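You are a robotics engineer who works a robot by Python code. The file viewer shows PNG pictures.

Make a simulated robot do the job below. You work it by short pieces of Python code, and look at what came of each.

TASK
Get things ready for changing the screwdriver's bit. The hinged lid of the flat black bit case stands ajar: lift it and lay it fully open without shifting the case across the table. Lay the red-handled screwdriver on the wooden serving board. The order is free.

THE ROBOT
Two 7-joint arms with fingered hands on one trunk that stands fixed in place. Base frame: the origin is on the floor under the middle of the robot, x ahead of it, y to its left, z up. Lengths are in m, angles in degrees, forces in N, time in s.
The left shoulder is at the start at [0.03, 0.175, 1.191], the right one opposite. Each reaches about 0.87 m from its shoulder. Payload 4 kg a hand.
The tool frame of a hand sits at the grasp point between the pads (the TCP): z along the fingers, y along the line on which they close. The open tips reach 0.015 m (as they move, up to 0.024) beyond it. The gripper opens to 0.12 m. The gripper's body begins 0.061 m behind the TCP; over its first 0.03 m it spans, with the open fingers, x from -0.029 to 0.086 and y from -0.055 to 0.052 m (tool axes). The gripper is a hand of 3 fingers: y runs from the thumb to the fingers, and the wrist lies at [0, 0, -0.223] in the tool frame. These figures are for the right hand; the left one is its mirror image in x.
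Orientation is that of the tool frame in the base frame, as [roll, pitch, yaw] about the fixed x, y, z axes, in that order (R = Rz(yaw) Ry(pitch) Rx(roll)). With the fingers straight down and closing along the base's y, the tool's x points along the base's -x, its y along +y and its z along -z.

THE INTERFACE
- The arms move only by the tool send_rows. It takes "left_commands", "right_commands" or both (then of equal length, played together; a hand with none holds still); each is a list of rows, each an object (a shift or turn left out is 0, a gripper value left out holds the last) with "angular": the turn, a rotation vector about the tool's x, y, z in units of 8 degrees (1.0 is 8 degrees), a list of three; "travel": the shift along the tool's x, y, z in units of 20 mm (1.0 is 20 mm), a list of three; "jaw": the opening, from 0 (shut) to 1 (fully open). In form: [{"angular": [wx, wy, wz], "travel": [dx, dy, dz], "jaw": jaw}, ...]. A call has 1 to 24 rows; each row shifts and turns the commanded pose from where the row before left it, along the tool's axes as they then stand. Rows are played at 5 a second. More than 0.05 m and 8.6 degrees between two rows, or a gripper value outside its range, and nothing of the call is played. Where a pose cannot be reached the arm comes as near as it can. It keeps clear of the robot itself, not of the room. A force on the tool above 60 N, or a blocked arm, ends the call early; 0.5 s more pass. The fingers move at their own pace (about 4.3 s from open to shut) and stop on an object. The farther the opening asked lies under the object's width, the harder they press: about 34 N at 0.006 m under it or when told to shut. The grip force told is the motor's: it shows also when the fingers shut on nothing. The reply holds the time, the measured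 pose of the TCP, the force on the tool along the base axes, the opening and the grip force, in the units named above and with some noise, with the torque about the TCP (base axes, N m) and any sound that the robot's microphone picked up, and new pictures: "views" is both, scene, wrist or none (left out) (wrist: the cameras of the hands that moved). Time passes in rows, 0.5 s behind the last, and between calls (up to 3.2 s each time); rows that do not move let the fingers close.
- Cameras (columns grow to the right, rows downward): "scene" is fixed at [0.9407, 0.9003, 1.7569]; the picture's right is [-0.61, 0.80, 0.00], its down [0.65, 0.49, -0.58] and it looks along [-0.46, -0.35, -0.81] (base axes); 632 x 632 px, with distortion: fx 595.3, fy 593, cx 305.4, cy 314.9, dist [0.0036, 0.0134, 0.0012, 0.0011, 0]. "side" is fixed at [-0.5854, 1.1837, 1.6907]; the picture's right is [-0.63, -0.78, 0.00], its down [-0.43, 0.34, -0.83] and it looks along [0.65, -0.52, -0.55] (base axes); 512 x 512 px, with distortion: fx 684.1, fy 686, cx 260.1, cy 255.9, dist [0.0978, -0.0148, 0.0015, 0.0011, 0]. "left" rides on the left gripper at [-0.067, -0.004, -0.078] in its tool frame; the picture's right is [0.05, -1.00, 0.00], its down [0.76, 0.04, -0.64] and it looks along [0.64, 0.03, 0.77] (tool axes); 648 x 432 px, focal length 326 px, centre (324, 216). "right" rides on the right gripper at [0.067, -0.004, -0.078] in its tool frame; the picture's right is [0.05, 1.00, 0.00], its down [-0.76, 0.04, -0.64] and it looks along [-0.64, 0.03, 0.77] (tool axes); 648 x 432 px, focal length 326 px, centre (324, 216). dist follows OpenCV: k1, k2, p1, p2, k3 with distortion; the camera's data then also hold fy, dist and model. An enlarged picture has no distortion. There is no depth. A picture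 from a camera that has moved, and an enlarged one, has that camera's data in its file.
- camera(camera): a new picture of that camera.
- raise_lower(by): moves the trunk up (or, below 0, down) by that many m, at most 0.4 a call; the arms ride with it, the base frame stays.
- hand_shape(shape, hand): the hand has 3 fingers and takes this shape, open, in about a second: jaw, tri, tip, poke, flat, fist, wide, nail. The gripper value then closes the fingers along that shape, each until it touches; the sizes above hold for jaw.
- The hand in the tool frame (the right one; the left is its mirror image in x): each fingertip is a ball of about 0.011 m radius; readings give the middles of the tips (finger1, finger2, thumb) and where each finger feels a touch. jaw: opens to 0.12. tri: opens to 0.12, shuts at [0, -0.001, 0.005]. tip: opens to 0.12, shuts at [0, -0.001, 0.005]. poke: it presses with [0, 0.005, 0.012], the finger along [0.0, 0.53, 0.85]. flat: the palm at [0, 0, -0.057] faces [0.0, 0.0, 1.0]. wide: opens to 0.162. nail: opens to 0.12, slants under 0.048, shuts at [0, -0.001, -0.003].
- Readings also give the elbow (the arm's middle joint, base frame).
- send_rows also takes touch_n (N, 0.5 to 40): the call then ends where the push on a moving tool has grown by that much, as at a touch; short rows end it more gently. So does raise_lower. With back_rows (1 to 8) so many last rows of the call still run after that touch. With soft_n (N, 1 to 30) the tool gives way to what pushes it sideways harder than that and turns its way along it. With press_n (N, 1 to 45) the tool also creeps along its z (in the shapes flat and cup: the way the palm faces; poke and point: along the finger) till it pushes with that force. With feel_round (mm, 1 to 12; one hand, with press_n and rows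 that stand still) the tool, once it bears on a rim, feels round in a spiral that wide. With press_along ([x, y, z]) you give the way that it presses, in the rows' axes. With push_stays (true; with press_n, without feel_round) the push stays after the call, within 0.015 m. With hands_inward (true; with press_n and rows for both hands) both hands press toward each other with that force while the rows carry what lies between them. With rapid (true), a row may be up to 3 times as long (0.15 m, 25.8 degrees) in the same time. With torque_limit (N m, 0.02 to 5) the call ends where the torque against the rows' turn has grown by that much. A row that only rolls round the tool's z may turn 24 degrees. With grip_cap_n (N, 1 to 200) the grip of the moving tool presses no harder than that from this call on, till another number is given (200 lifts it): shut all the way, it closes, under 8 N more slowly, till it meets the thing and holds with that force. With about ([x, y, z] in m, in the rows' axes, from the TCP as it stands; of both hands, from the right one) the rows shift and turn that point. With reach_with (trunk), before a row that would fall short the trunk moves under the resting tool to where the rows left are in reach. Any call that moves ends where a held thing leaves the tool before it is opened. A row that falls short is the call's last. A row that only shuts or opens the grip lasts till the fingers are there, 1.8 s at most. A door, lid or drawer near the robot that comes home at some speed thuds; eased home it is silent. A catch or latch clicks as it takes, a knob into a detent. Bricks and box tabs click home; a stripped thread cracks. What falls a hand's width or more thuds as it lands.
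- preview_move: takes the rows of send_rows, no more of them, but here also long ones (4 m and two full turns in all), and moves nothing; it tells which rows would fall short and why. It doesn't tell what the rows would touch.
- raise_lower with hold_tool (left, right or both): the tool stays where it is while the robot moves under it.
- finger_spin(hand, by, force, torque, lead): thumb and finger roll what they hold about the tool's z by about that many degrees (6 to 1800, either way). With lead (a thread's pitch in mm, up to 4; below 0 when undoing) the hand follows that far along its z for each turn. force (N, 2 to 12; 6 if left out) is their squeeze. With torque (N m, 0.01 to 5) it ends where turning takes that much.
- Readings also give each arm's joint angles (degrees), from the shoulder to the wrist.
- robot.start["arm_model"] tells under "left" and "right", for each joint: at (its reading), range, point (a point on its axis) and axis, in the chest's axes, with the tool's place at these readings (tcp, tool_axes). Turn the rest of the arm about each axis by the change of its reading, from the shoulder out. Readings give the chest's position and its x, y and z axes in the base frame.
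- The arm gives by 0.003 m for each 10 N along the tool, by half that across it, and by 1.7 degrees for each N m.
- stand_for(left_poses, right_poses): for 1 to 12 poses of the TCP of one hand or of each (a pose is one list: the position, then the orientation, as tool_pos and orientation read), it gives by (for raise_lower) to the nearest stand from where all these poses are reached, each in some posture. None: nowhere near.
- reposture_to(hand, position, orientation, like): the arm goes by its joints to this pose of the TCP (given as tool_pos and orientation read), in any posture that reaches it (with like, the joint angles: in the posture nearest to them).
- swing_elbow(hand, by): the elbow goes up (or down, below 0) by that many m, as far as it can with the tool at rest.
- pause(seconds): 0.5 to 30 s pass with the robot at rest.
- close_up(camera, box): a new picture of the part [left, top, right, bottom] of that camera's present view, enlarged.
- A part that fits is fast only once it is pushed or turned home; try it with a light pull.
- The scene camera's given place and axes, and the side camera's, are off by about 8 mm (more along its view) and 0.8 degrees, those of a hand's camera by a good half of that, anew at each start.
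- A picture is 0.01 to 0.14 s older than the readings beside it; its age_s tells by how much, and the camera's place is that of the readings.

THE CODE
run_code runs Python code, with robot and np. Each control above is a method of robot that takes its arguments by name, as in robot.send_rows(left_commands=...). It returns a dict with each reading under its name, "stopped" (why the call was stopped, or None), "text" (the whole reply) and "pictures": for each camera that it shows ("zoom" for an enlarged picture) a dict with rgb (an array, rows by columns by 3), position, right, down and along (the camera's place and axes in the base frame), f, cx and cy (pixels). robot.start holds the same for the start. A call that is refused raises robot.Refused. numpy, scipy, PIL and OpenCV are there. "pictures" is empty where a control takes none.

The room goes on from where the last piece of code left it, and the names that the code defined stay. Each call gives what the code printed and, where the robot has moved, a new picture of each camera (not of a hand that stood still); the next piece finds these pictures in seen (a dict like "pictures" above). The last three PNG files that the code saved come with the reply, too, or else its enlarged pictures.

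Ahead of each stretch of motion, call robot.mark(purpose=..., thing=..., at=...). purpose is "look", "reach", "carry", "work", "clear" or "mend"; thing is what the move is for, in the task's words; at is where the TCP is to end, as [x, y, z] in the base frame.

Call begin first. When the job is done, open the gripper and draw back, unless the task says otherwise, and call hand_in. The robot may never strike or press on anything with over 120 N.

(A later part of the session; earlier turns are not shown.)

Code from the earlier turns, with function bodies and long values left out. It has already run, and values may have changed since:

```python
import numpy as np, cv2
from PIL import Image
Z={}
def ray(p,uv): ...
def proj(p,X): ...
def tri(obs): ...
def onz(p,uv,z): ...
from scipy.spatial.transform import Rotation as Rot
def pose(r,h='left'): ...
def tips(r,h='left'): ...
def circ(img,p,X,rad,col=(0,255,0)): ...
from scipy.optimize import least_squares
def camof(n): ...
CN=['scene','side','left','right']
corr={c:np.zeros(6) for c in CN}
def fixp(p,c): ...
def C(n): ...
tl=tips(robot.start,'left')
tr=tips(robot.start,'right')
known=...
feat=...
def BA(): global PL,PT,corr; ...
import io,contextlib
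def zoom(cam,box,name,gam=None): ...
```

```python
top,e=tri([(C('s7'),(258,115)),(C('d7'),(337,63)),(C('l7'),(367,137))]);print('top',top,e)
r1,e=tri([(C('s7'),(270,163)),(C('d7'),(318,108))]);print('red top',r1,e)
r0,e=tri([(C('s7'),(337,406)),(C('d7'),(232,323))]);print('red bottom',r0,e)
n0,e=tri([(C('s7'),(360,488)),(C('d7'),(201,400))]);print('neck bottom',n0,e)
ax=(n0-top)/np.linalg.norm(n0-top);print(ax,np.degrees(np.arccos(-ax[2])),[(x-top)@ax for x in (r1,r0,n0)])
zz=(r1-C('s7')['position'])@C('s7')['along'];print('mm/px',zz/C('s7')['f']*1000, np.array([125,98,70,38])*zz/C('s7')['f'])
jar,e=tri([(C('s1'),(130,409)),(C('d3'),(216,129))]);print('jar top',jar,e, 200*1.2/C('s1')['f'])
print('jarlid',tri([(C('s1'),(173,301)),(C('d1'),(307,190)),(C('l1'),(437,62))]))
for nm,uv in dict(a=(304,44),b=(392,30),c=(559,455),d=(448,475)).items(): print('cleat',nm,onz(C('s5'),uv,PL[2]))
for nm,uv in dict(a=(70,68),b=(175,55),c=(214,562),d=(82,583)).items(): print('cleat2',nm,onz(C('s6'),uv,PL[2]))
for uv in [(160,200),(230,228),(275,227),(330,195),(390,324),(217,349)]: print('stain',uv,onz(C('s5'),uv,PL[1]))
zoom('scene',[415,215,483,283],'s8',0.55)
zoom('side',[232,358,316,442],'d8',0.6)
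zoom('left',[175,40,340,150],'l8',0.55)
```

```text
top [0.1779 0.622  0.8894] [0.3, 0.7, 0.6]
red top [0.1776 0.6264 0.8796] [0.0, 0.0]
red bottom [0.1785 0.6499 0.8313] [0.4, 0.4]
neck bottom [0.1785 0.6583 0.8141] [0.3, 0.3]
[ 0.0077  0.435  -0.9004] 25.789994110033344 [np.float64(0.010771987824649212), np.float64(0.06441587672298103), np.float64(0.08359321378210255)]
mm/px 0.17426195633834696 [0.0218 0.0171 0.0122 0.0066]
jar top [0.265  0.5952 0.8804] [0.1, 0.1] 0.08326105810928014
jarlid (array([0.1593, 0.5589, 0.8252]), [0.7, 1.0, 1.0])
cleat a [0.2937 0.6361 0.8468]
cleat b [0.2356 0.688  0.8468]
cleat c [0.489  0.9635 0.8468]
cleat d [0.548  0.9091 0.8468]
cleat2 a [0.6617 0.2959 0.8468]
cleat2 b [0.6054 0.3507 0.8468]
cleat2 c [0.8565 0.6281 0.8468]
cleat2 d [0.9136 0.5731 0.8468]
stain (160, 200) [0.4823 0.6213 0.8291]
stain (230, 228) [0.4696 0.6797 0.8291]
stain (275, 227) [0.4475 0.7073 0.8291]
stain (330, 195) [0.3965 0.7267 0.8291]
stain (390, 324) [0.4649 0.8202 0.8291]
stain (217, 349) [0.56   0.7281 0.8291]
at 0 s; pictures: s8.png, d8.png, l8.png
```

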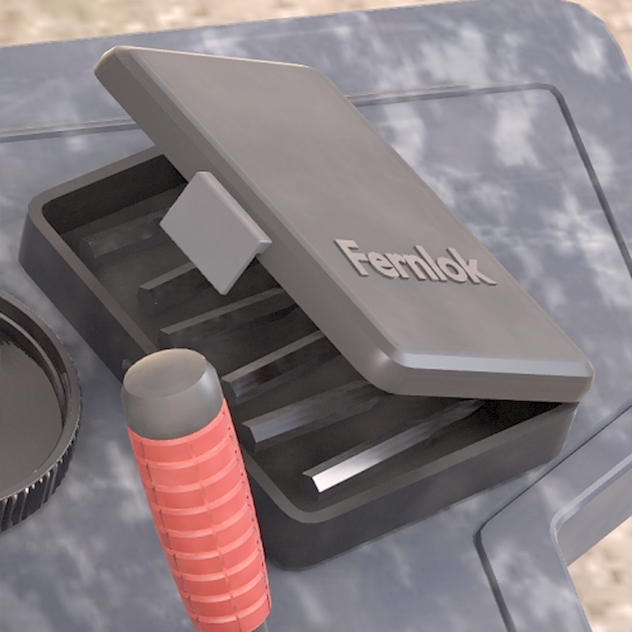

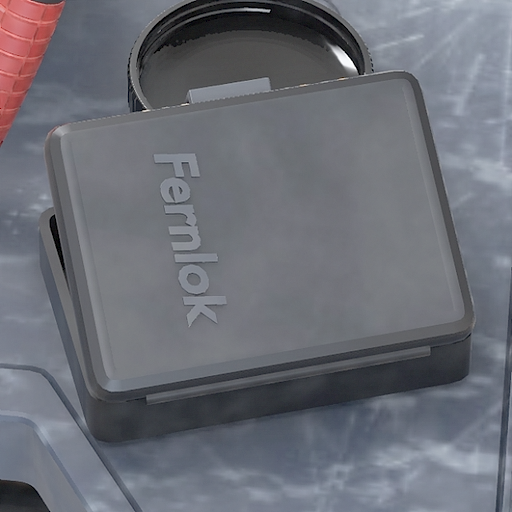

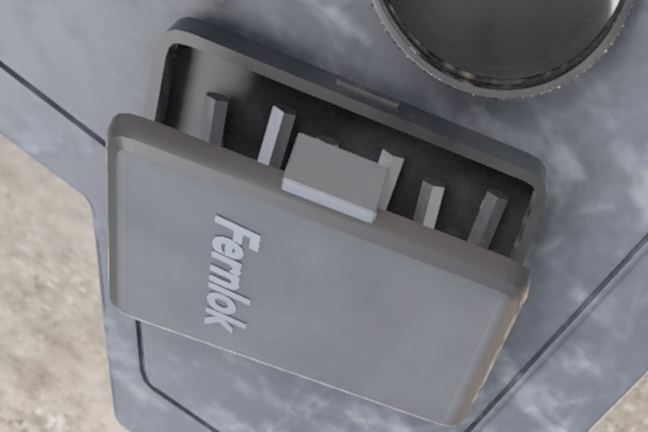

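```python
ZT=PL[0]
def casept(P,part,u,v,t):
    hx,hy,yaw,W,D,Hb,Tl,ang=P
    U=np.array([np.cos(yaw),np.sin(yaw),0]);V=np.array([-np.sin(yaw),np.cos(yaw),0]);Zu=np.array([0,0,1.])
    O=np.array([hx,hy,ZT])
    if part=='b': return O+U*u*D+V*v*W/2+Zu*t*Hb
    Ul=U*np.cos(ang)+Zu*np.sin(ang);Nl=-U*np.sin(ang)+Zu*np.cos(ang)
    return O+Zu*Hb+Ul*u*D+V*v*W/2+Nl*t*Tl
E=[('s8','b',(1,-1,1),(1,1,1),[(30,218),(293,514)]),
('s8','b',(1,-1,0),(1,1,0),[(21,264),(120,380),(275,561)]),
('s8','b',(0,1,1),(1,1,1),[(335,517),(565,409)]),
('s8','b',(0,1,0),(1,1,0),[(320,564),(552,459)]),
('s8','b',(0,-1,1),(1,-1,1),[(45,190),(155,147)]),
('s8','l',(1,-1,0),(1,1,0),[(97,76),(375,388)]),
('s8','l',(0,1,0),(1,1,0),[(410,396),(570,401)]),
('s8','l',(0,-.98,1),(1,-.98,1),[(125,45),(305,66)]),
('d8','b',(0,-1,0),(0,1,0),[(110,441),(460,380)]),
('d8','b',(0,-1,1),(0,1,1),[(115,402),(460,341)]),
('d8','b',(0,1,0),(1,1,0),[(40,265),(88,430)]),
('d8','l',(.98,-1,1),(.98,1,1),[(70,124),(395,71)]),
('l8','b',(1,-1,0),(1,1,0),[(200,19),(530,153)]),
('l8','l',(1,-1,0),(1,1,0),[(135,115),(515,261)]),
('l8','l',(0.02,-1,1),(0.02,1,1),[(125,314),(445,425)]),
('l8','l',(0,1,0.5),(1,1,0.5),[(107,150),(110,290)]),
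]
def eres(P,E):
    r=[]
    for n,part,a,b,uvs in E:
        p=C(n);A=proj(p,casept(P,part,*a));B=proj(p,casept(P,part,*b));t=(B-A)/np.linalg.norm(B-A);nn=np.array([-t[1],t[0]])
        z=(casept(P,part,*a)-p['position'])@p['along']
        r+=[(np.array(uv)-A)@nn*z/p['f']*1000 for uv in uvs]
    return np.array(r)
sol=least_squares(eres,[0.05,0.635,-0.44,0.11,0.083,0.02,0.01,0.5],args=(E,),x_scale=0.01)
CP=sol.x;print(CP,np.degrees(CP[[2,7]]),sol.fun.round(1))
def line(img,p,a,b,col=(0,255,0)):
    A=proj(p,a)*16;B=proj(p,b)*16
    cv2.line(img,(int(A[0]),int(A[1])),(int(B[0]),int(B[1])),col,1,cv2.LINE_AA,4)
def drawcase(img,p,P,parts='bl'):
    for part in parts:
        col=(0,255,0) if part=='b' else (255,255,0)
        cs=[(0,-1),(1,-1),(1,1),(0,1)]
        for i in range(4):
            a,b=cs[i],cs[(i+1)%4]
            for t in(0,1): line(img,p,casept(P,part,*a,t),casept(P,part,*b,t),col)
            line(img,p,casept(P,part,*a,0),casept(P,part,*a,1),col)
def gam(img,g=0.6): return (255*(img/255.)**g).astype(np.uint8)
for n in ['s8','d8','l8']:
    img=gam(Z[n]['rgb']);drawcase(img,C(n),CP);Image.fromarray(img).save('o_'+n+'.png')
```

```text
[ 0.0521  0.6327 -0.4328  0.1107  0.0778  0.0179  0.0078  0.528 ] [-24.7961  30.2537] [ 0.6 -0.2 -1.  -0.7 -0.5 -0.6  0.8  0.4  0.9  0.5 -0.  -0.5  0.  -0.4
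  0.2 -0.3 -0.5  1.2  0.7 -0.8 -0.9  0.5  0.1  0.9  0.8 -0.2 -0.1  0.3
  0.3  0.1  0.  -0.8 -0.7]
at 0 s; pictures: o_s8.png, o_d8.png, o_l8.png
```

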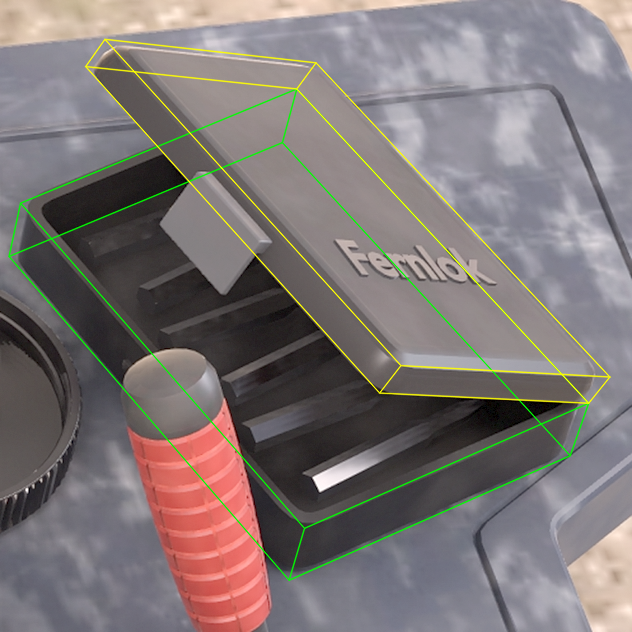

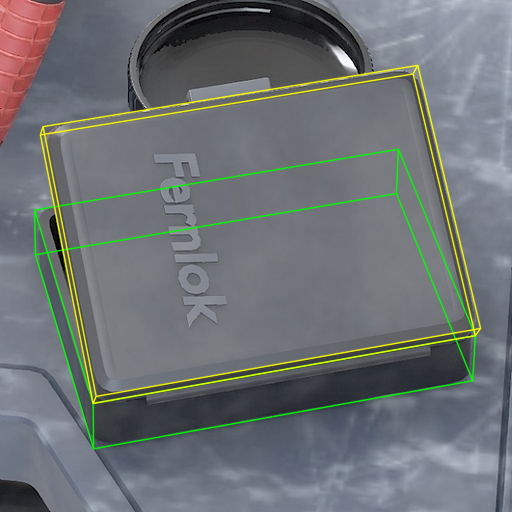

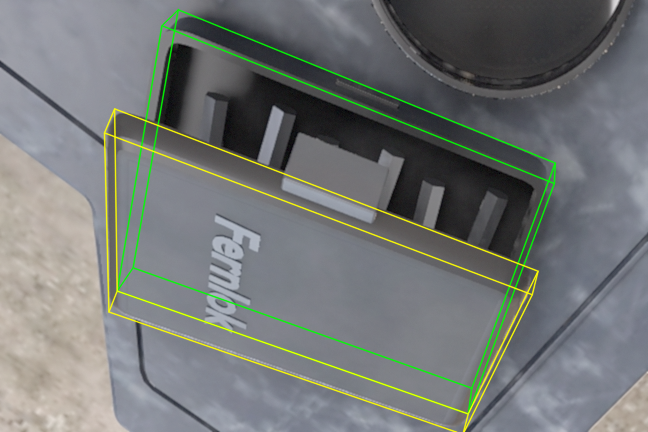

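```python
from scipy.spatial.transform import Slerp
yaw=CP[2];U=np.array([np.cos(yaw),np.sin(yaw),0]);V=np.array([-np.sin(yaw),np.cos(yaw),0]);ZU=np.array([0,0,1.])
H=np.array([CP[0],CP[1],ZT+CP[5]])
def Rlid(tilt):
    t=np.radians(tilt); z=-U*np.sin(t)-ZU*np.cos(t); y=-U*np.cos(t)+ZU*np.sin(t)
    return np.array([np.cross(y,z),y,z]).T
def rows_of(p0,R0,path):
    rows=[]
    for p,R,j in path:
        row={'travel':[float(x) for x in R0.T@(p-p0)/0.02],'angular':[float(x) for x in np.degrees(Rot.from_matrix(R0.T@R).as_rotvec())/8]}
        if j is not None: row['jaw']=float(j)
        rows.append(row);p0,R0=p,R
    return rows
def ease(n):
    t=np.arange(1,n+1)/n; return 0.5*t+0.5*(3*t*t-2*t**3)
def slerp(R0,R1,s): return R0@Rot.from_rotvec(Rot.from_matrix(R0.T@R1).as_rotvec()*s).as_matrix()
def bez(P,s):
    P=[np.array(x,float) for x in P]
    while len(P)>1: P=[a+(b-a)*s for a,b in zip(P[:-1],P[1:])]
    return P[0]
def eul(R): return [float(x) for x in Rot.from_matrix(R).as_euler('xyz',degrees=True)]
last=robot.start
p0,R0=pose(last)
th=np.array([0,-0.042,0.008])
VB=-0.030
R1=Rlid(48); ball=H+U*0.105+V*VB+ZU*0.042; p1=ball-R1@th
path1=[(bez([p0,p1+np.array([0,0,0.09])+U*0.03,p1],s),slerp(R0,R1,min(1,s*1.1)),0.5) for s in ease(16)]
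print(p1,eul(R1))
def Rgrasp(phi,eps):
    phi,eps=np.radians([phi,eps]); z=-np.array([np.cos(eps)*np.cos(phi),np.cos(eps)*np.sin(phi),np.sin(eps)])
    x=ax-z*(ax@z);x/=np.linalg.norm(x);return np.array([x,np.cross(z,x),z]).T
R2=Rlid(25);p2=H-U*0.048+V*VB+ZU*0.011-R2@th
Rg=Rgrasp(145,33);pg=top+ax*0.038
print(np.degrees(np.arccos(Rg[:,2]@ax)),Rg)
print(robot.preview_move(left_commands=rows_of(p0,R0,path1+[(H+V*VB+ZU*0.07-R1@th,R1,None),(p2,R2,None),(p2+ZU*0.08,slerp(R2,Rg,0.3),None),(pg-Rg[:,2]*0.07,Rg,None),(pg,Rg,None),(pg-ax*0.12,Rg,None)]))['text'])
```

```text
[0.1147 0.5708 0.9076] [132.0, 1.2722218725854067e-14, -114.79610982270422]
73.35728707614075 [[-0.1974  0.6993  0.687 ]
 [ 0.5978  0.6413 -0.481 ]
 [-0.777   0.3158 -0.5446]]
every row is in reach
left fingertips at the last pose, as now bent (base frame): [[0.232, 0.622, 0.995], [0.227, 0.64, 0.971], [0.128, 0.54, 0.939]]
at 0 s; pictures: scene, side
```

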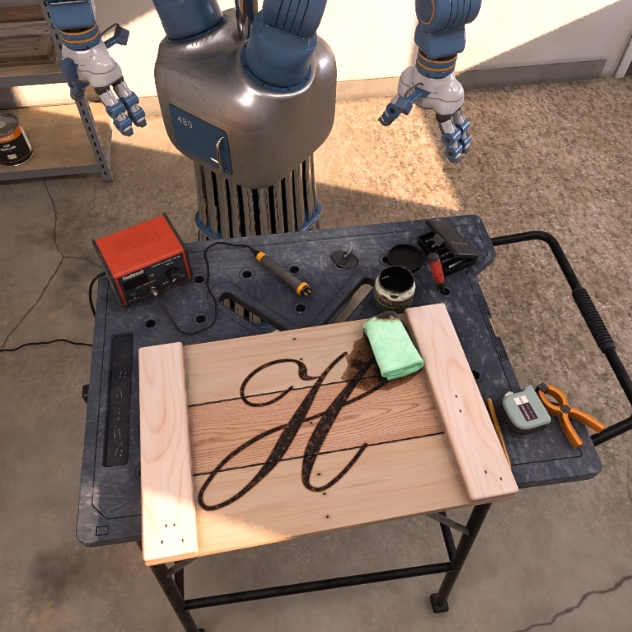

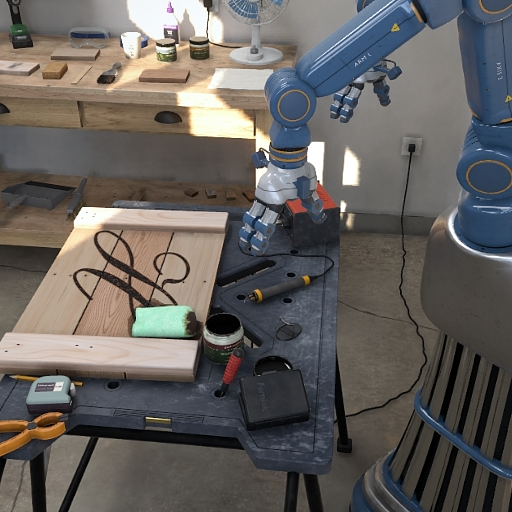

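```python
def go(path,**kw):
    global last
    p0,R0=pose(last)
    last=robot.send_rows(left_commands=rows_of(p0,R0,path),**kw)
    p,R=pose(last)
    print('stopped:',last['stopped'],'err mm',((p-path[-1][0])*1000).round(1),'deg',np.degrees(Rot.from_matrix(R.T@path[-1][1]).magnitude()).round(2))
    print('\n'.join(x for x in last['text'].split('\n') if not x.startswith('right') and not x.startswith('chest axes')))
    return last
def cc(X): X=np.array(X)-H; return np.array([X@U,X@V,X[2]])
def zoomat(cam,X,half,name,g=None):
    p=fixp(robot.start['pictures'][cam],corr[cam]);u,v=proj(p,X)
    return zoom(cam,[u-half,v-half,u+half,v+half],name,g)
robot.mark(purpose='reach',thing='lid of the bit case',at=[float(x) for x in p1])
go(path1)
print([cc(t) for t in tips(last)])
def look(tag,X,half=55,P=None):
    for cam,n in(('scene','s'+tag),('side','d'+tag)):
        zoomat(cam,X,half,n)
        img=gam(Z[n]['rgb'],0.7)
        if P is not None: drawcase(img,C(n),P)
        for t in tips(last): circ(img,C(n),t,0.011,(255,0,255))
        Image.fromarray(img).save(n+'.png')
look('9',H+U*0.06+ZU*0.04,65,CP)
```

```text
stopped: None err mm [-1.2  1.4 -1.3] deg 0.14
t: 3.6
left_tool_pos: [0.1135, 0.5722, 0.9063]
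left_orientation: [132.0, 0.1, -114.7]
left_wrist_force: [-0.7, -0.4, 0.3]
left_moment: [0.02, 0.0, -0.01]
left_grip_width: 0.06
left_grasp_force: 0.0
left_shape: jaw
left_fingertips: [[-0.0152, 0.0401, 0.0043], [0.0142, 0.0395, 0.0044], [0.0004, -0.0418, 0.0034]]
left_joint angles: [24.1, 48.7, -42.6, 110.3, -49.6, 38.0, 151.4]
left_elbow: [0.2632, 0.3638, 1.3322]
left joints allow a turn about the tool's z of: [340.0, -110.0]
trunk travel left (down, up): [-0.253, 0.287]
chest position: [-0.0002, -0.0008, 1.1908]
[array([ 0.0511, -0.0141,  0.1043]), array([ 0.0515, -0.0435,  0.1037]), array([ 0.1066, -0.0295,  0.044 ])]
at 4 s; pictures: scene, left, side, s9.png, d9.png
```

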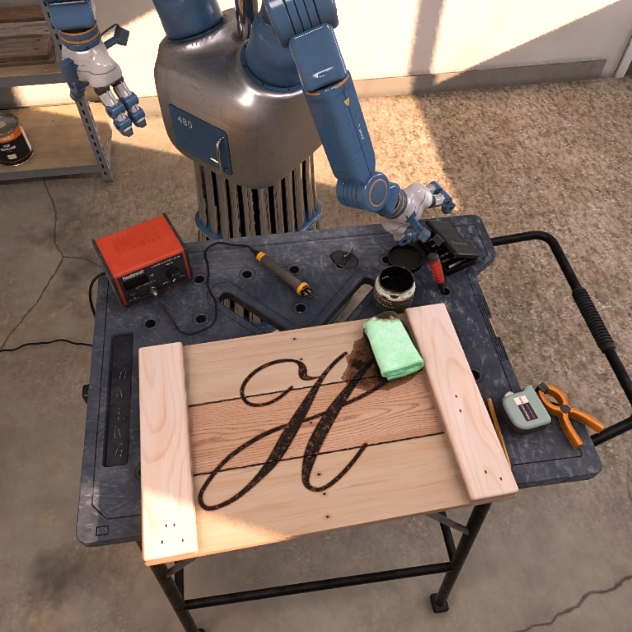

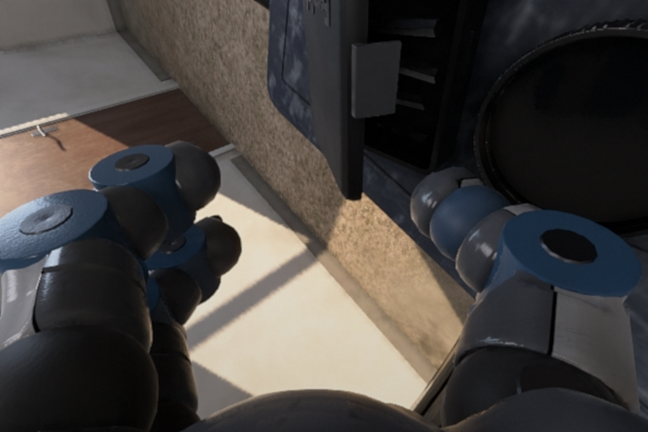

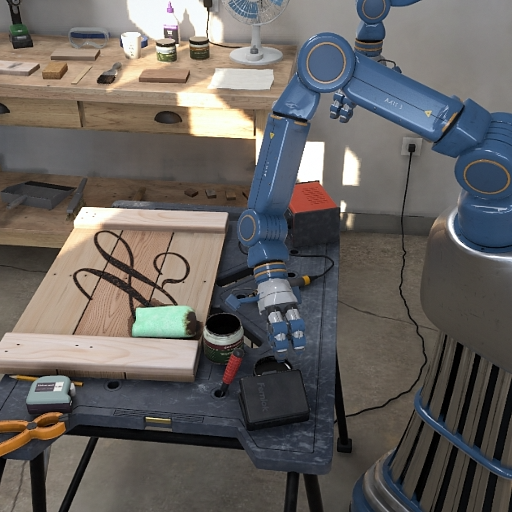

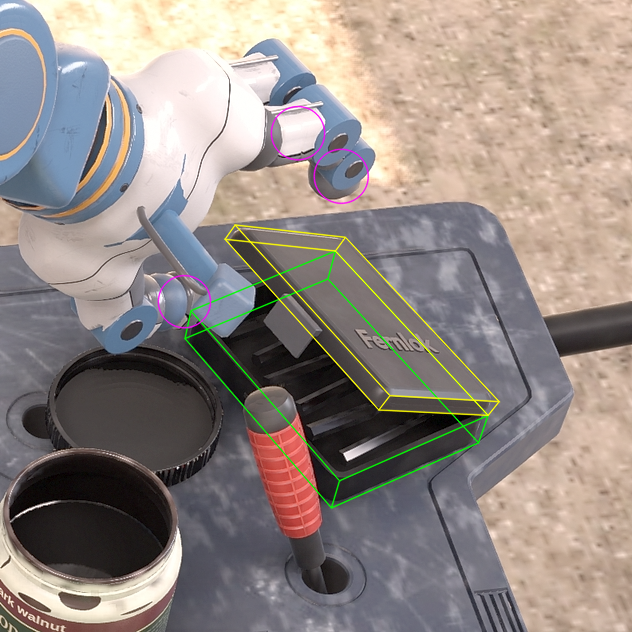

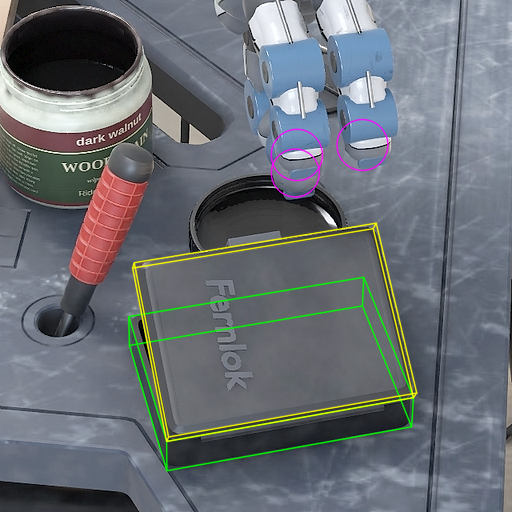

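```python
Z['l9']=seen['left']
img=gam(Z['l9']['rgb'],0.6);drawcase(img,C('l9'),CP)
for t in tips(last): circ(img,C('l9'),t,0.011,(255,0,255))
Image.fromarray(img).resize((1296,864),Image.LANCZOS).save('o_l9.png')
kn,e=tri([(C('s9'),(133,329)),(C('l9'),(569,245))]);p,R=pose(last);print(cc(kn),R.T@(kn-p),e)
def lidc(X,P=None):
    P=CP if P is None else P
    u,v,z=cc(X);a=P[7];return np.array([u*np.cos(a)+z*np.sin(a),v,-u*np.sin(a)+z*np.cos(a)])
for o in ([('s8',(222,294)),('l8',(297,134)),('l9',(401,41))],[('s8',(160,224)),('l8',(388,169)),('l9',(396,112))],[('s8',(261,240)),('l8',(285,176)),('l9',(362,44))]):
    X,e=tri([(C(n),uv) for n,uv in o]);print('latch',lidc(X),e)
```

```text
[ 0.1409 -0.0171  0.0528] [-0.012  -0.0583 -0.028 ] [2.3, 2.3]
latch [ 0.0829  0.0136 -0.0092] [1.2, 0.9, 2.0]
latch [ 0.0813 -0.0104 -0.0104] [1.8, 0.6, 2.3]
latch [0.0825 0.0133 0.0043] [1.9, 1.1, 2.8]
at 4 s; pictures: o_l9.png
```

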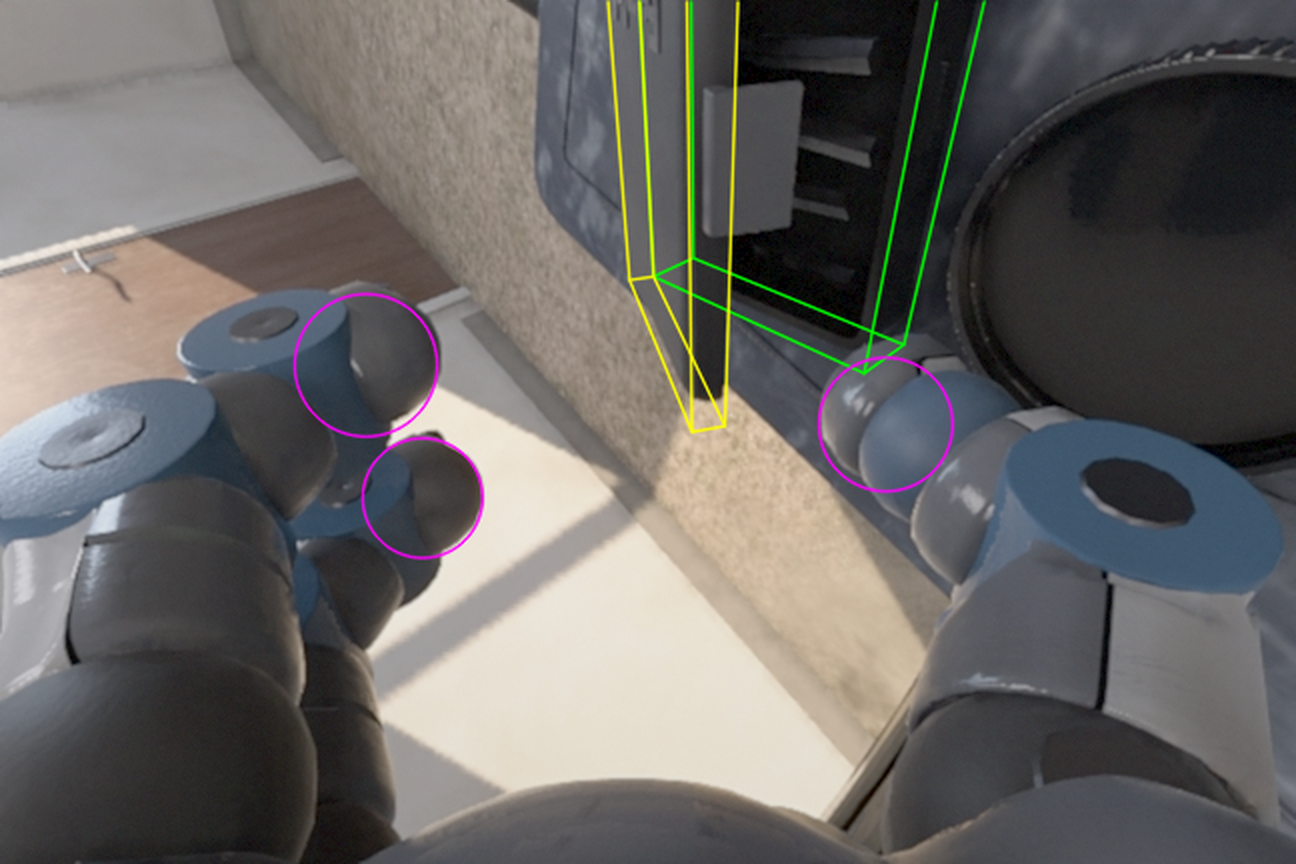

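```python
th=np.array([0,-0.0418,0.0034]);VB=-0.028
def arcpose(deg,r,t,tilt):
    a=np.radians(deg);Ul=U*np.cos(a)+ZU*np.sin(a);N=-U*np.sin(a)+ZU*np.cos(a)
    R=Rlid(tilt);return (H+V*VB+Ul*r+N*t-R@th,R,None)
def rr(deg): return 0.071-0.012*np.radians(max(0,deg-60))
def tt(deg): return np.interp(deg,[30,180],[40,20])
path=[arcpose(30,0.114+(0.071-0.114)*s,-0.016,48-8*s) for s in (0.15,0.38,0.62,0.84,1)]
path+=[arcpose(a,rr(a),-0.011,tt(a)) for a in (30,34,39,45,51,57,63,69,75)]
robot.mark(purpose='work',thing='lid of the bit case',at=[float(x) for x in path[-1][0]])
go(path,touch_n=6)
print([cc(t) for t in tips(last)])
P=CP.copy();P[7]=np.radians(75)
look('10',H+U*0.03+ZU*0.03,60,P)
```

```text
stopped: None err mm [ 1.3  1.  -0.5] deg 0.22
t: 8.6
left_tool_pos: [0.0375, 0.6102, 0.9174]
left_orientation: [146.0, 0.2, -114.7]
left_wrist_force: [0.4, 1.0, -0.8]
left_moment: [-0.01, -0.01, -0.03]
left_grip_width: 0.0599
left_grasp_force: 0.0
left_shape: jaw
left_fingertips: [[-0.0152, 0.0401, 0.0043], [0.0142, 0.0395, 0.0044], [-0.0002, -0.0411, 0.003]]
left_touch: [-, -, [-0.0007, -0.0302, 0.004]]
left_joint angles: [41.3, 35.6, -40.1, 113.9, -51.9, 23.1, 135.7]
left_elbow: [0.1787, 0.4124, 1.3755]
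left joints allow a turn about the tool's z of: [320.0, -140.0]
trunk travel left (down, up): [-0.253, 0.287]
chest position: [0.0002, 0.0008, 1.1906]
[array([-0.0395, -0.0115,  0.1073]), array([-0.039 , -0.0409,  0.1068]), array([ 0.0286, -0.0262,  0.0629])]
at 9 s; pictures: scene, left, side, s10.png, d10.png
```

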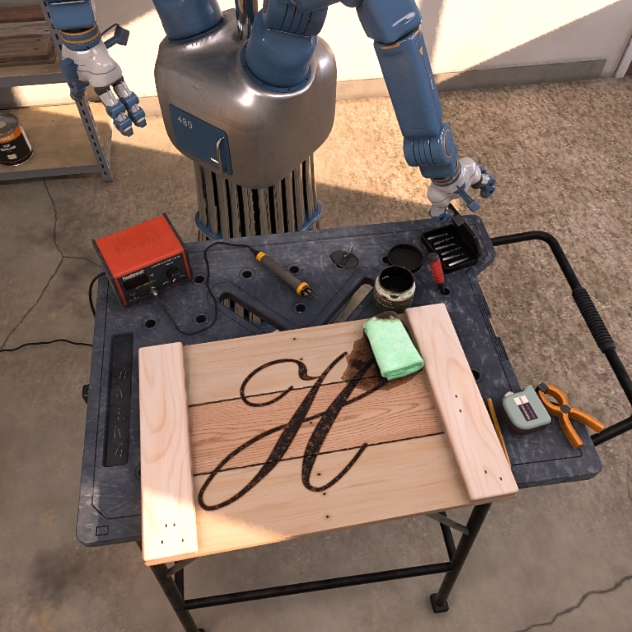

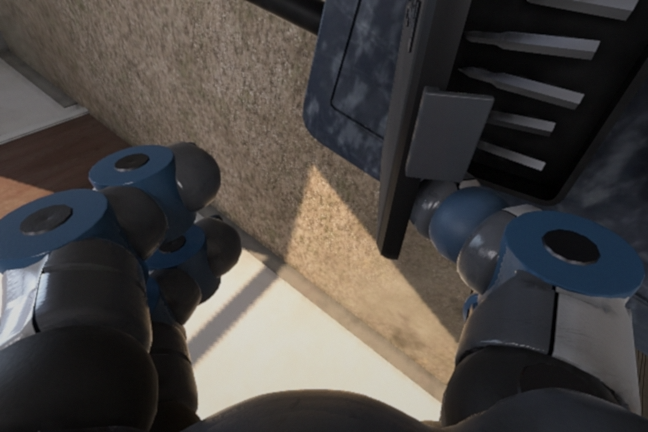

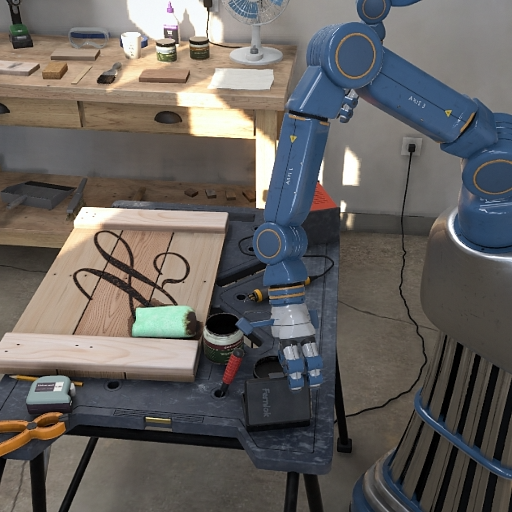

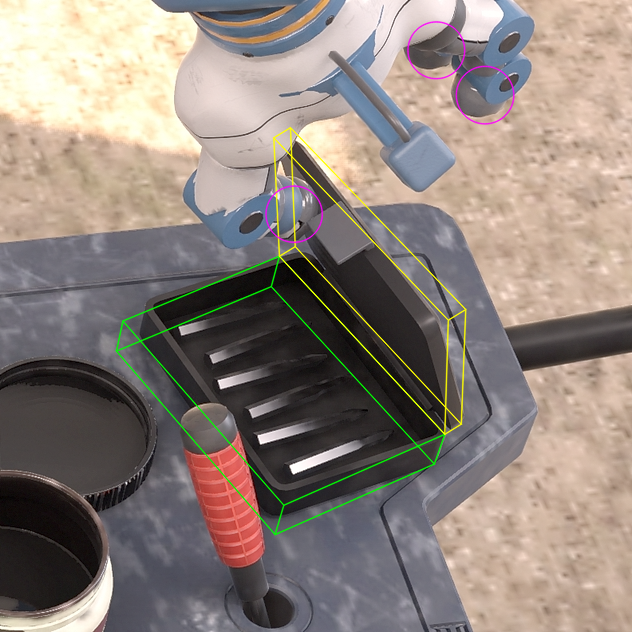

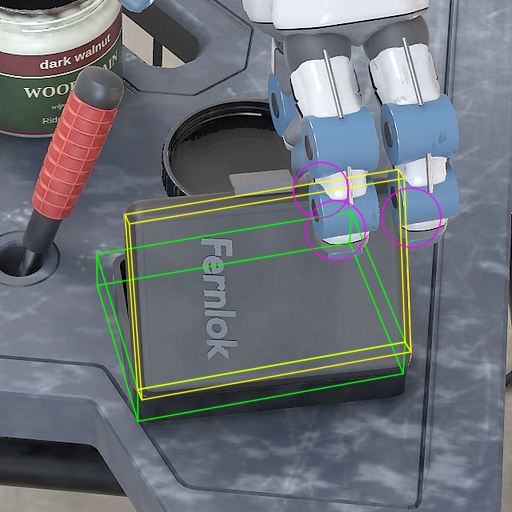

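```python
zoom('scene',[412,200,492,280],'s11',0.55)
zoom('side',[232,358,322,448],'d11',0.6)
zoom('left',[270,0,648,270],'l11',0.55)
print(Z['l11']['rgb'].shape)
```

```text
(432, 648, 3)
at 9 s; pictures: s11.png, d11.png, l11.png
```

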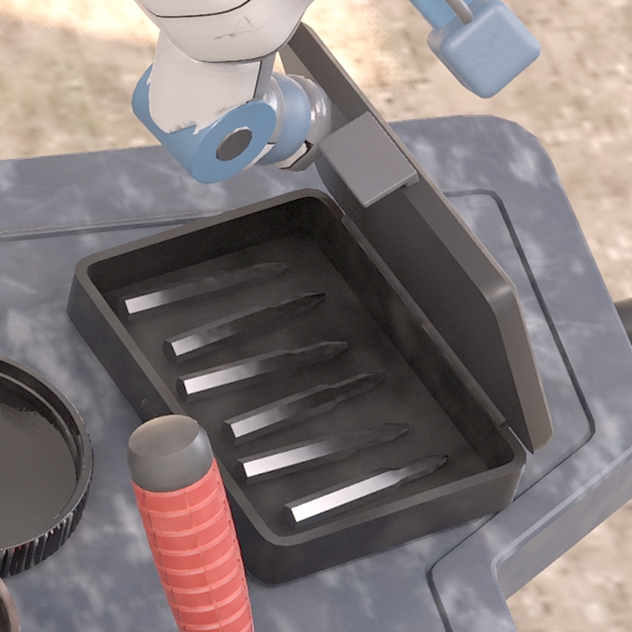

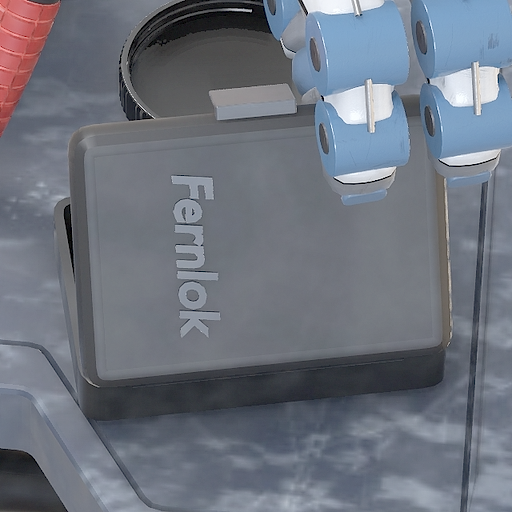

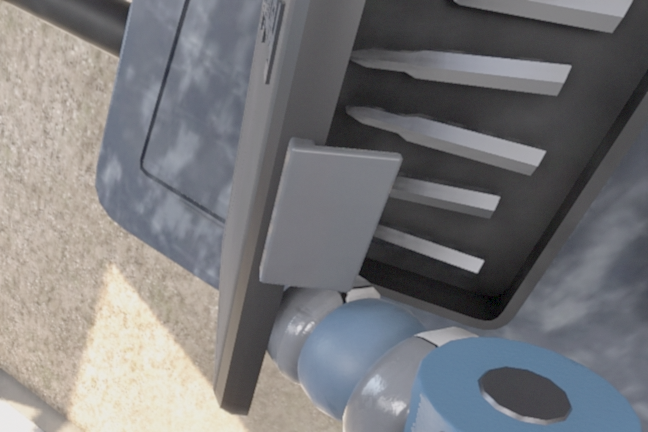

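```python
def casept(P,part,u,v,t):
    hx,hy,yaw,W,D,Hb,Tl,ang=P[:8]; tip=P[8] if len(P)>8 else 0; ho=P[9] if len(P)>9 else 0
    U0=np.array([np.cos(yaw),np.sin(yaw),0]);V=np.array([-np.sin(yaw),np.cos(yaw),0]);Z0=np.array([0,0,1.])
    U=U0*np.cos(tip)+Z0*np.sin(tip);Zu=-U0*np.sin(tip)+Z0*np.cos(tip)
    O=np.array([hx,hy,ZT])
    if part=='b': return O+U*u*D+V*v*W/2+Zu*t*Hb
    Ul=U*np.cos(ang)+Zu*np.sin(ang);Nl=-U*np.sin(ang)+Zu*np.cos(ang)
    return O+Zu*Hb-U*ho+Ul*(u*D+ho)+V*v*W/2+Nl*t*Tl
E2=[('s11','b',(1,-1,1),(1,1,1),[(76,278),(265,541)]),
('s11','b',(1,-1,0),(1,1,0),[(68,315),(135,415),(255,578)]),
('s11','b',(0,1,1),(1,1,1),[(300,543),(510,473)]),
('s11','b',(0,1,0),(1,1,0),[(290,581),(500,511)]),
('s11','b',(0,-1,1),(1,-1,1),[(90,255),(300,189)]),
('s11','l',(1,-1,0),(1,1,0),[(288,42),(490,300)]),
('s11','l',(0,1,0),(1,1,0),[(499,325),(530,445)]),
('d11','b',(0,-1,0),(0,1,0),[(100,419),(430,387)]),
('d11','b',(0,1,0),(1,1,0),[(55,250),(80,410)]),
('d11','l',(1,-1,0),(1,1,0),[(90,125),(205,113),(415,94)]),
]
def res2(x):
    sh=x[:5];P0=[*x[5:8],*sh[:4],x[8],0,sh[4]];P1=[*x[9:12],*sh[:4],x[12],x[13],sh[4]]
    return np.concatenate([eres(P0,E),eres(P1,E2)])
sol=least_squares(res2,[*CP[3:7],0.001,*CP[:3],CP[7],*CP[:3],1.2,0],x_scale=0.01);x=sol.x
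sh=x[:5];CP0=np.array([*x[5:8],*sh[:4],x[8],0,sh[4]]);CP1=np.array([*x[9:12],*sh[:4],x[12],x[13],sh[4]])
print(CP0,np.degrees(CP0[[2,7,8]]));print(CP1,np.degrees(CP1[[2,7,8]]));print(sol.fun.round(1))
print('centre shift',casept(CP1,'b',.5,0,0)-casept(CP0,'b',.5,0,0))
for n in ['s11','d11','l11']:
    img=gam(Z[n]['rgb']);drawcase(img,C(n),CP1);Image.fromarray(img).save('o_'+n+'.png')
```

```text
[ 0.0524  0.6325 -0.4334  0.111   0.0774  0.0174  0.0073  0.518   0.
  0.0029] [-24.8338  29.68     0.    ]
[ 0.0472  0.6369 -0.5332  0.111   0.0774  0.0174  0.0073  1.1406  0.005
  0.0029] [-30.55    65.3501   0.2853]
[ 0.4 -0.5 -0.9 -0.7 -0.4 -0.3  1.1  0.3  0.8  0.6  0.1 -0.4  0.  -0.6
 -0.4 -0.  -0.8  0.9  0.5 -0.8 -0.8  0.4  0.1  0.9  0.9 -0.1 -0.   0.3
  0.3  0.   0.  -0.9 -0.6  0.6  0.3 -1.  -0.1 -1.2 -0.6 -0.4  0.4  0.5
 -0.2  0.1 -0.2 -0.3  0.1 -0.9  0.2 -0.2  0.  -0.1  0.2  0.6  0.5]
centre shift [-0.007   0.0009  0.0002]
at 9 s; pictures: o_s11.png, o_d11.png, o_l11.png
```

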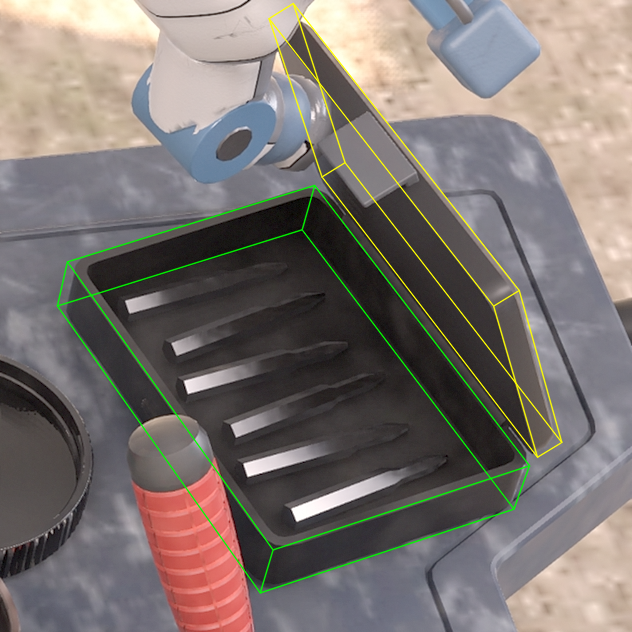

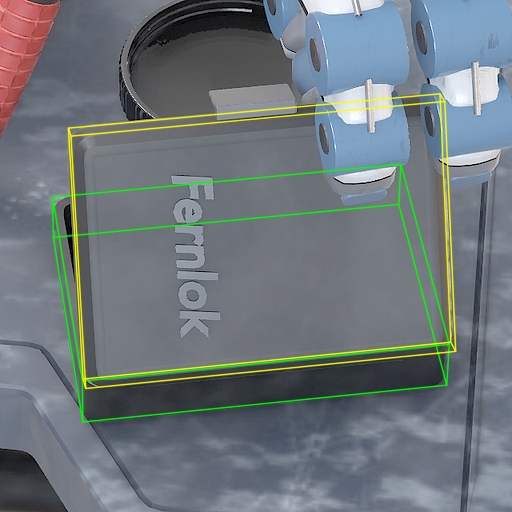

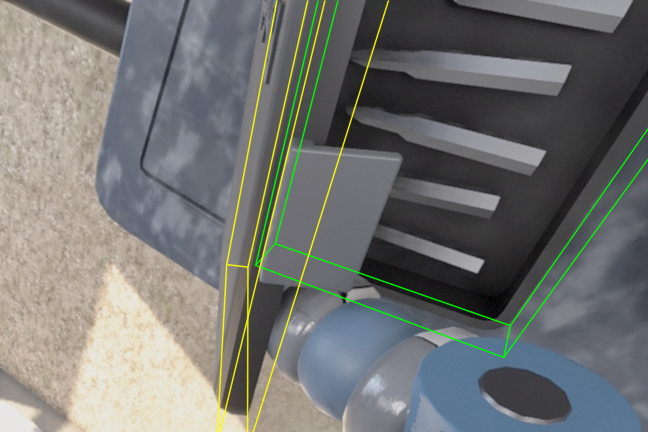

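```python
HO=0.002
def frame(P):
    y=P[2];U_=np.array([np.cos(y),np.sin(y),0]);V_=np.array([-np.sin(y),np.cos(y),0])
    return np.array([P[0],P[1],ZT+P[5]])-U_*HO,U_,V_
def Rt(U_,tilt):
    t=np.radians(tilt); z=-U_*np.sin(t)-ZU*np.cos(t); y=-U_*np.cos(t)+ZU*np.sin(t)
    return np.array([np.cross(y,z),y,z]).T
def lidpt(P,deg,r,v,t):
    H_,U_,V_=frame(P);a=np.radians(deg)
    return H_+V_*v+(U_*np.cos(a)+ZU*np.sin(a))*r+(-U_*np.sin(a)+ZU*np.cos(a))*t
def lidco(P,deg,X):
    O=lidpt(P,deg,0,0,0);B=np.array([lidpt(P,deg,*e)-O for e in np.eye(3)]);return B@(X-O)
A1=66.0
print([lidco(CP1,A1,t) for t in tips(last)])
def pinchpose(P,deg):
    return lidpt(P,deg,0.073,-0.028,0.0035),Rt(frame(P)[1],90-deg+7)
pp,Rp=pinchpose(CP1,A1)
p0,R0=pose(last)
pathA=[(p0+(pp-p0)*s,slerp(R0,Rp,s),0.0) for s in ease(6)]+[(pp,Rp,0.0)]*6
pathB=[(*pinchpose(CP1+(CP0-CP1)*s,A1+(114-A1)*s),None) for s in ease(12)]
def pushpose(P,deg,r,t,tilt,v=-0.028):
    R=Rt(frame(P)[1],tilt);return lidpt(P,deg,r,v,t)-R@th,R
print(R0.T@(pp-p0))
print(robot.preview_move(left_commands=rows_of(p0,R0,pathA[:6]+pathB+[(*pushpose(CP0,a,0.06,-0.011,ti),None) for a,ti in((120,-12),(150,-3),(180,4))]))['text'])
```

```text
[array([ 0.0864, -0.0165,  0.0711]), array([ 0.0873, -0.0457,  0.0677]), array([ 0.074 , -0.0243, -0.0102])]
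[ 0.0022 -0.0275  0.0065]
every row is in reach
left fingertips at the last pose, as now bent (base frame): [[-0.084, 0.681, 0.846], [-0.097, 0.653, 0.846], [-0.018, 0.633, 0.841]]
at 9 s; pictures: scene, side
```

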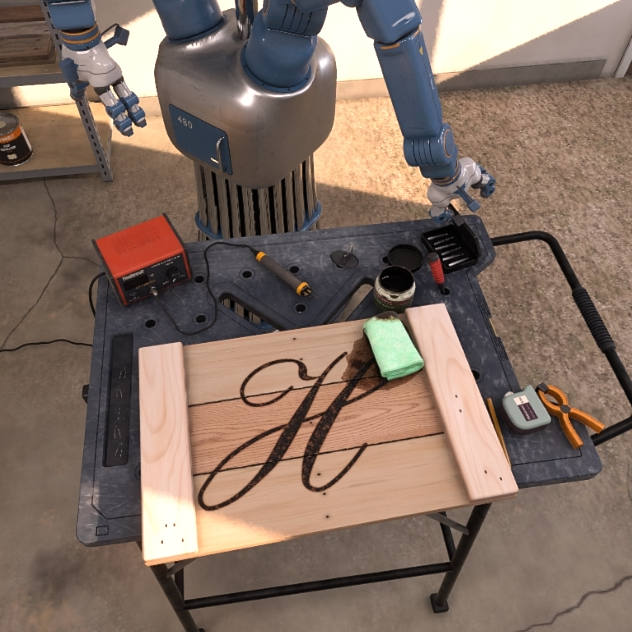

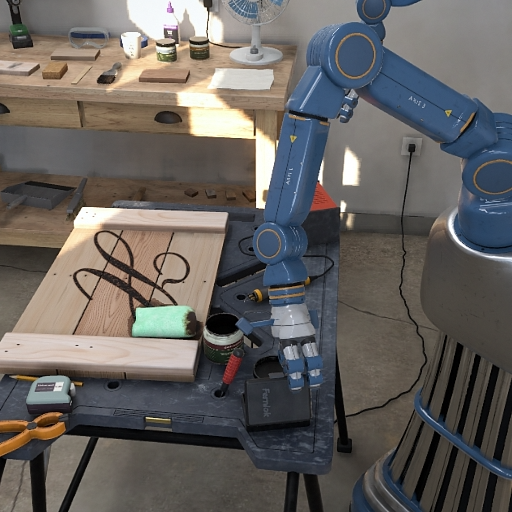

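```python
pathA=[(p0+(pp-p0)*s,slerp(R0,Rp,s),(None if i<2 else 0.0)) for i,s in enumerate(ease(6))]+[(pp,Rp,0.0)]*6
robot.mark(purpose='reach',thing='lid of the bit case',at=[float(x) for x in pp])
go(pathA,grip_cap_n=12)
print([lidco(CP1,A1,t) for t in tips(last)])
look('12',H+U*0.03+ZU*0.03,50,CP1)
```

```text
stopped: None err mm [-1.7  0.6  1.6] deg 0.63
t: 11.5
left_tool_pos: [0.0524, 0.6009, 0.8982]
left_orientation: [149.3, -0.5, -120.8]
left_wrist_force: [-0.7, 0.3, 0.7]
left_mean force: [0.09, -0.08, 0.0]
left_moment: [0.01, -0.02, -0.01]
left_grip_width: 0.0042
left_grasp_force: 0.0
left_shape: jaw
left_fingertips: [[-0.0145, 0.0155, 0.0068], [0.0153, 0.0152, 0.0073], [0.0001, -0.014, 0.0027]]
left_touch: [[-0.0148, 0.0046, 0.0057], -, [0.0008, -0.0025, 0.0051]]
left_joint angles: [39.7, 37.7, -40.9, 116.0, -55.0, 16.8, 136.1]
left_elbow: [0.1873, 0.4136, 1.3667]
left joints allow a turn about the tool's z of: [320.0, -150.0]
trunk travel left (down, up): [-0.253, 0.287]
chest position: [0.0004, 0.0008, 1.1906]
[array([ 0.0687, -0.0137,  0.0218]), array([ 0.0684, -0.0435,  0.0218]), array([ 0.0695, -0.0285, -0.0078])]
at 11 s; pictures: scene, left, side, s12.png, d12.png
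```

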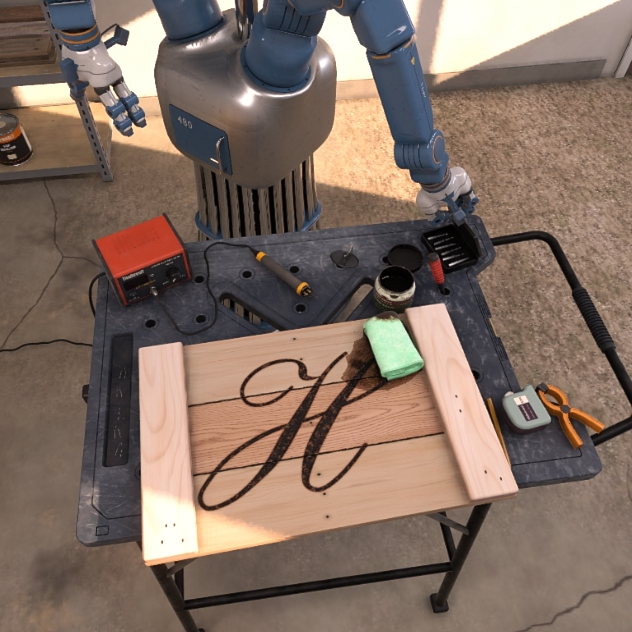

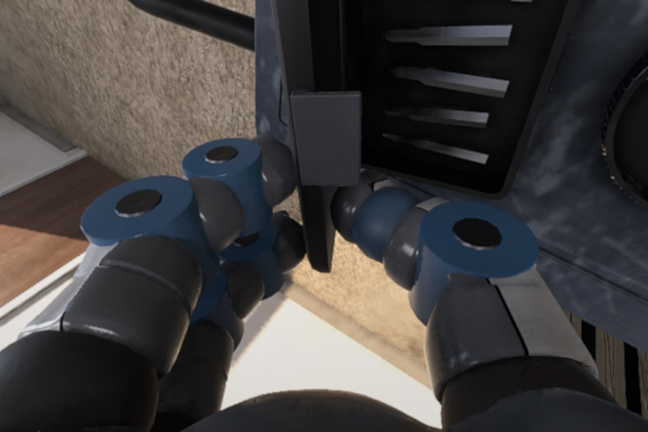

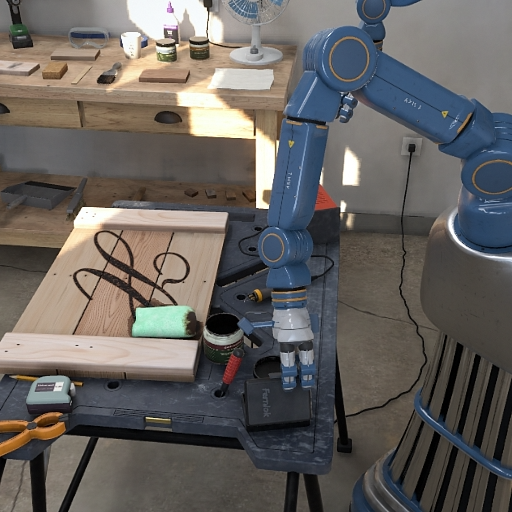

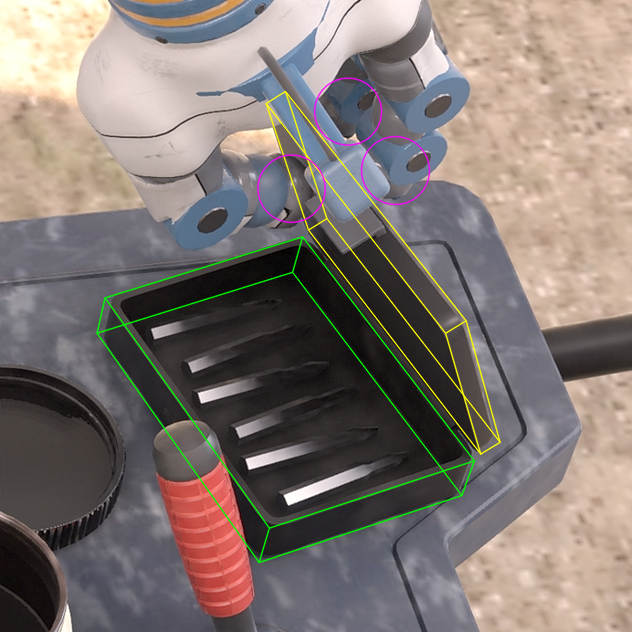

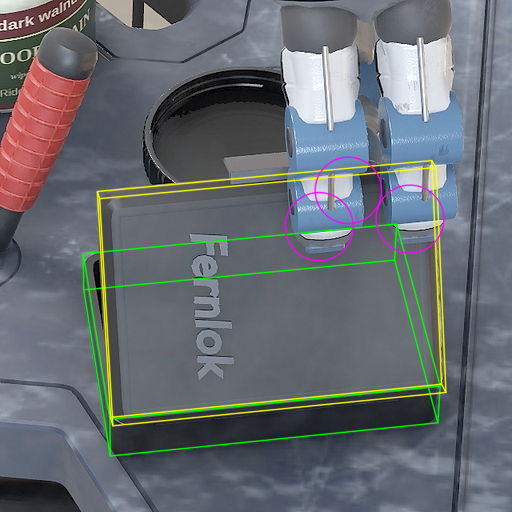

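```python
r=robot.camera(camera='left');print(r['text']);print(r['pictures']['left']['position'],seen['left']['position'])
zoom('left',[210,110,450,290],'l13',0.55)
```

```text
taken
[0.1254 0.6351 0.9637] [0.1254 0.6351 0.9637]
at 11 s; pictures: l13.png
```

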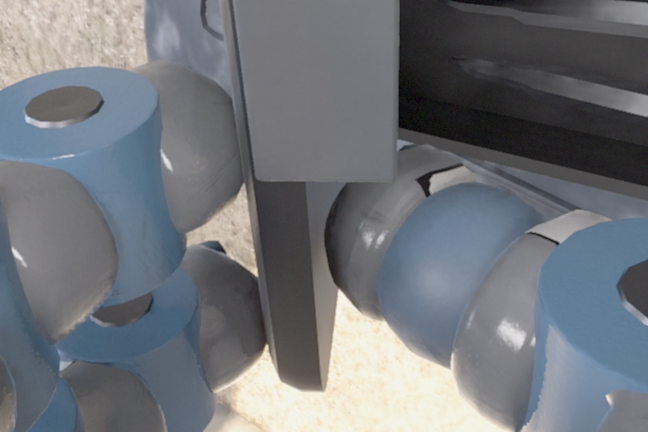

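```python
def go(path,frm=None,**kw):
    global last
    p0,R0=pose(last) if frm is None else frm
    last=robot.send_rows(left_commands=rows_of(p0,R0,path),**kw)
    p,R=pose(last)
    print('stopped:',last['stopped'],'err mm',((p-path[-1][0])*1000).round(1),'deg',np.degrees(Rot.from_matrix(R.T@path[-1][1]).magnitude()).round(2))
    print('\n'.join(x for x in last['text'].split('\n') if not x.startswith('right') and not x.startswith('chest axes')))
    return last
A1=67.5
st=pinchpose(CP1,A1)
def Pm(s): return CP1+(CP0-CP1)*s
pathB=[(*st,0.0)]+[(*pinchpose(Pm(0.55*s),A1+(93-A1)*s),None) for s in ease(7)]
robot.mark(purpose='work',thing='lid of the bit case',at=[float(x) for x in pathB[-1][0]])
go(pathB,frm=st)
P=Pm(0.55);P[7]=np.radians(93)
print([lidco(P,93,t) for t in tips(last)])
look('13',H+U*0.02+ZU*0.03,50,P)
```

```text
stopped: None err mm [ 1.9 -1.2  0.4] deg 1.82
t: 13.5
left_tool_pos: [0.0308, 0.6127, 0.9016]
left_orientation: [174.2, 0.0, -117.7]
left_wrist_force: [0.3, 0.5, -1.7]
left_moment: [0.01, 0.01, 0.04]
left_grip_width: 0.0043
left_grasp_force: 12.2
left_shape: jaw
left_fingertips: [[-0.0154, 0.0126, 0.0071], [0.0152, 0.0127, 0.0072], [0.0006, -0.0121, 0.0022]]
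left_touch: [[-0.0146, 0.0033, 0.0054], [0.015, 0.0043, 0.0055], [-0.0002, -0.0027, 0.0033]]
left_joint angles: [91.6, 27.3, 5.3, 108.6, -22.2, 23.2, 84.7]
left_elbow: [0.0275, 0.4433, 1.3911]
left joints allow a turn about the tool's z of: [290.0, -160.0]
trunk travel left (down, up): [-0.253, 0.287]
chest position: [-0.0001, 0.0009, 1.1906]
[array([ 0.0682, -0.0127,  0.0147]), array([ 0.0681, -0.0433,  0.015 ]), array([ 0.0693, -0.0288, -0.0104])]
at 13 s; pictures: scene, left, side, s13.png, d13.png
```

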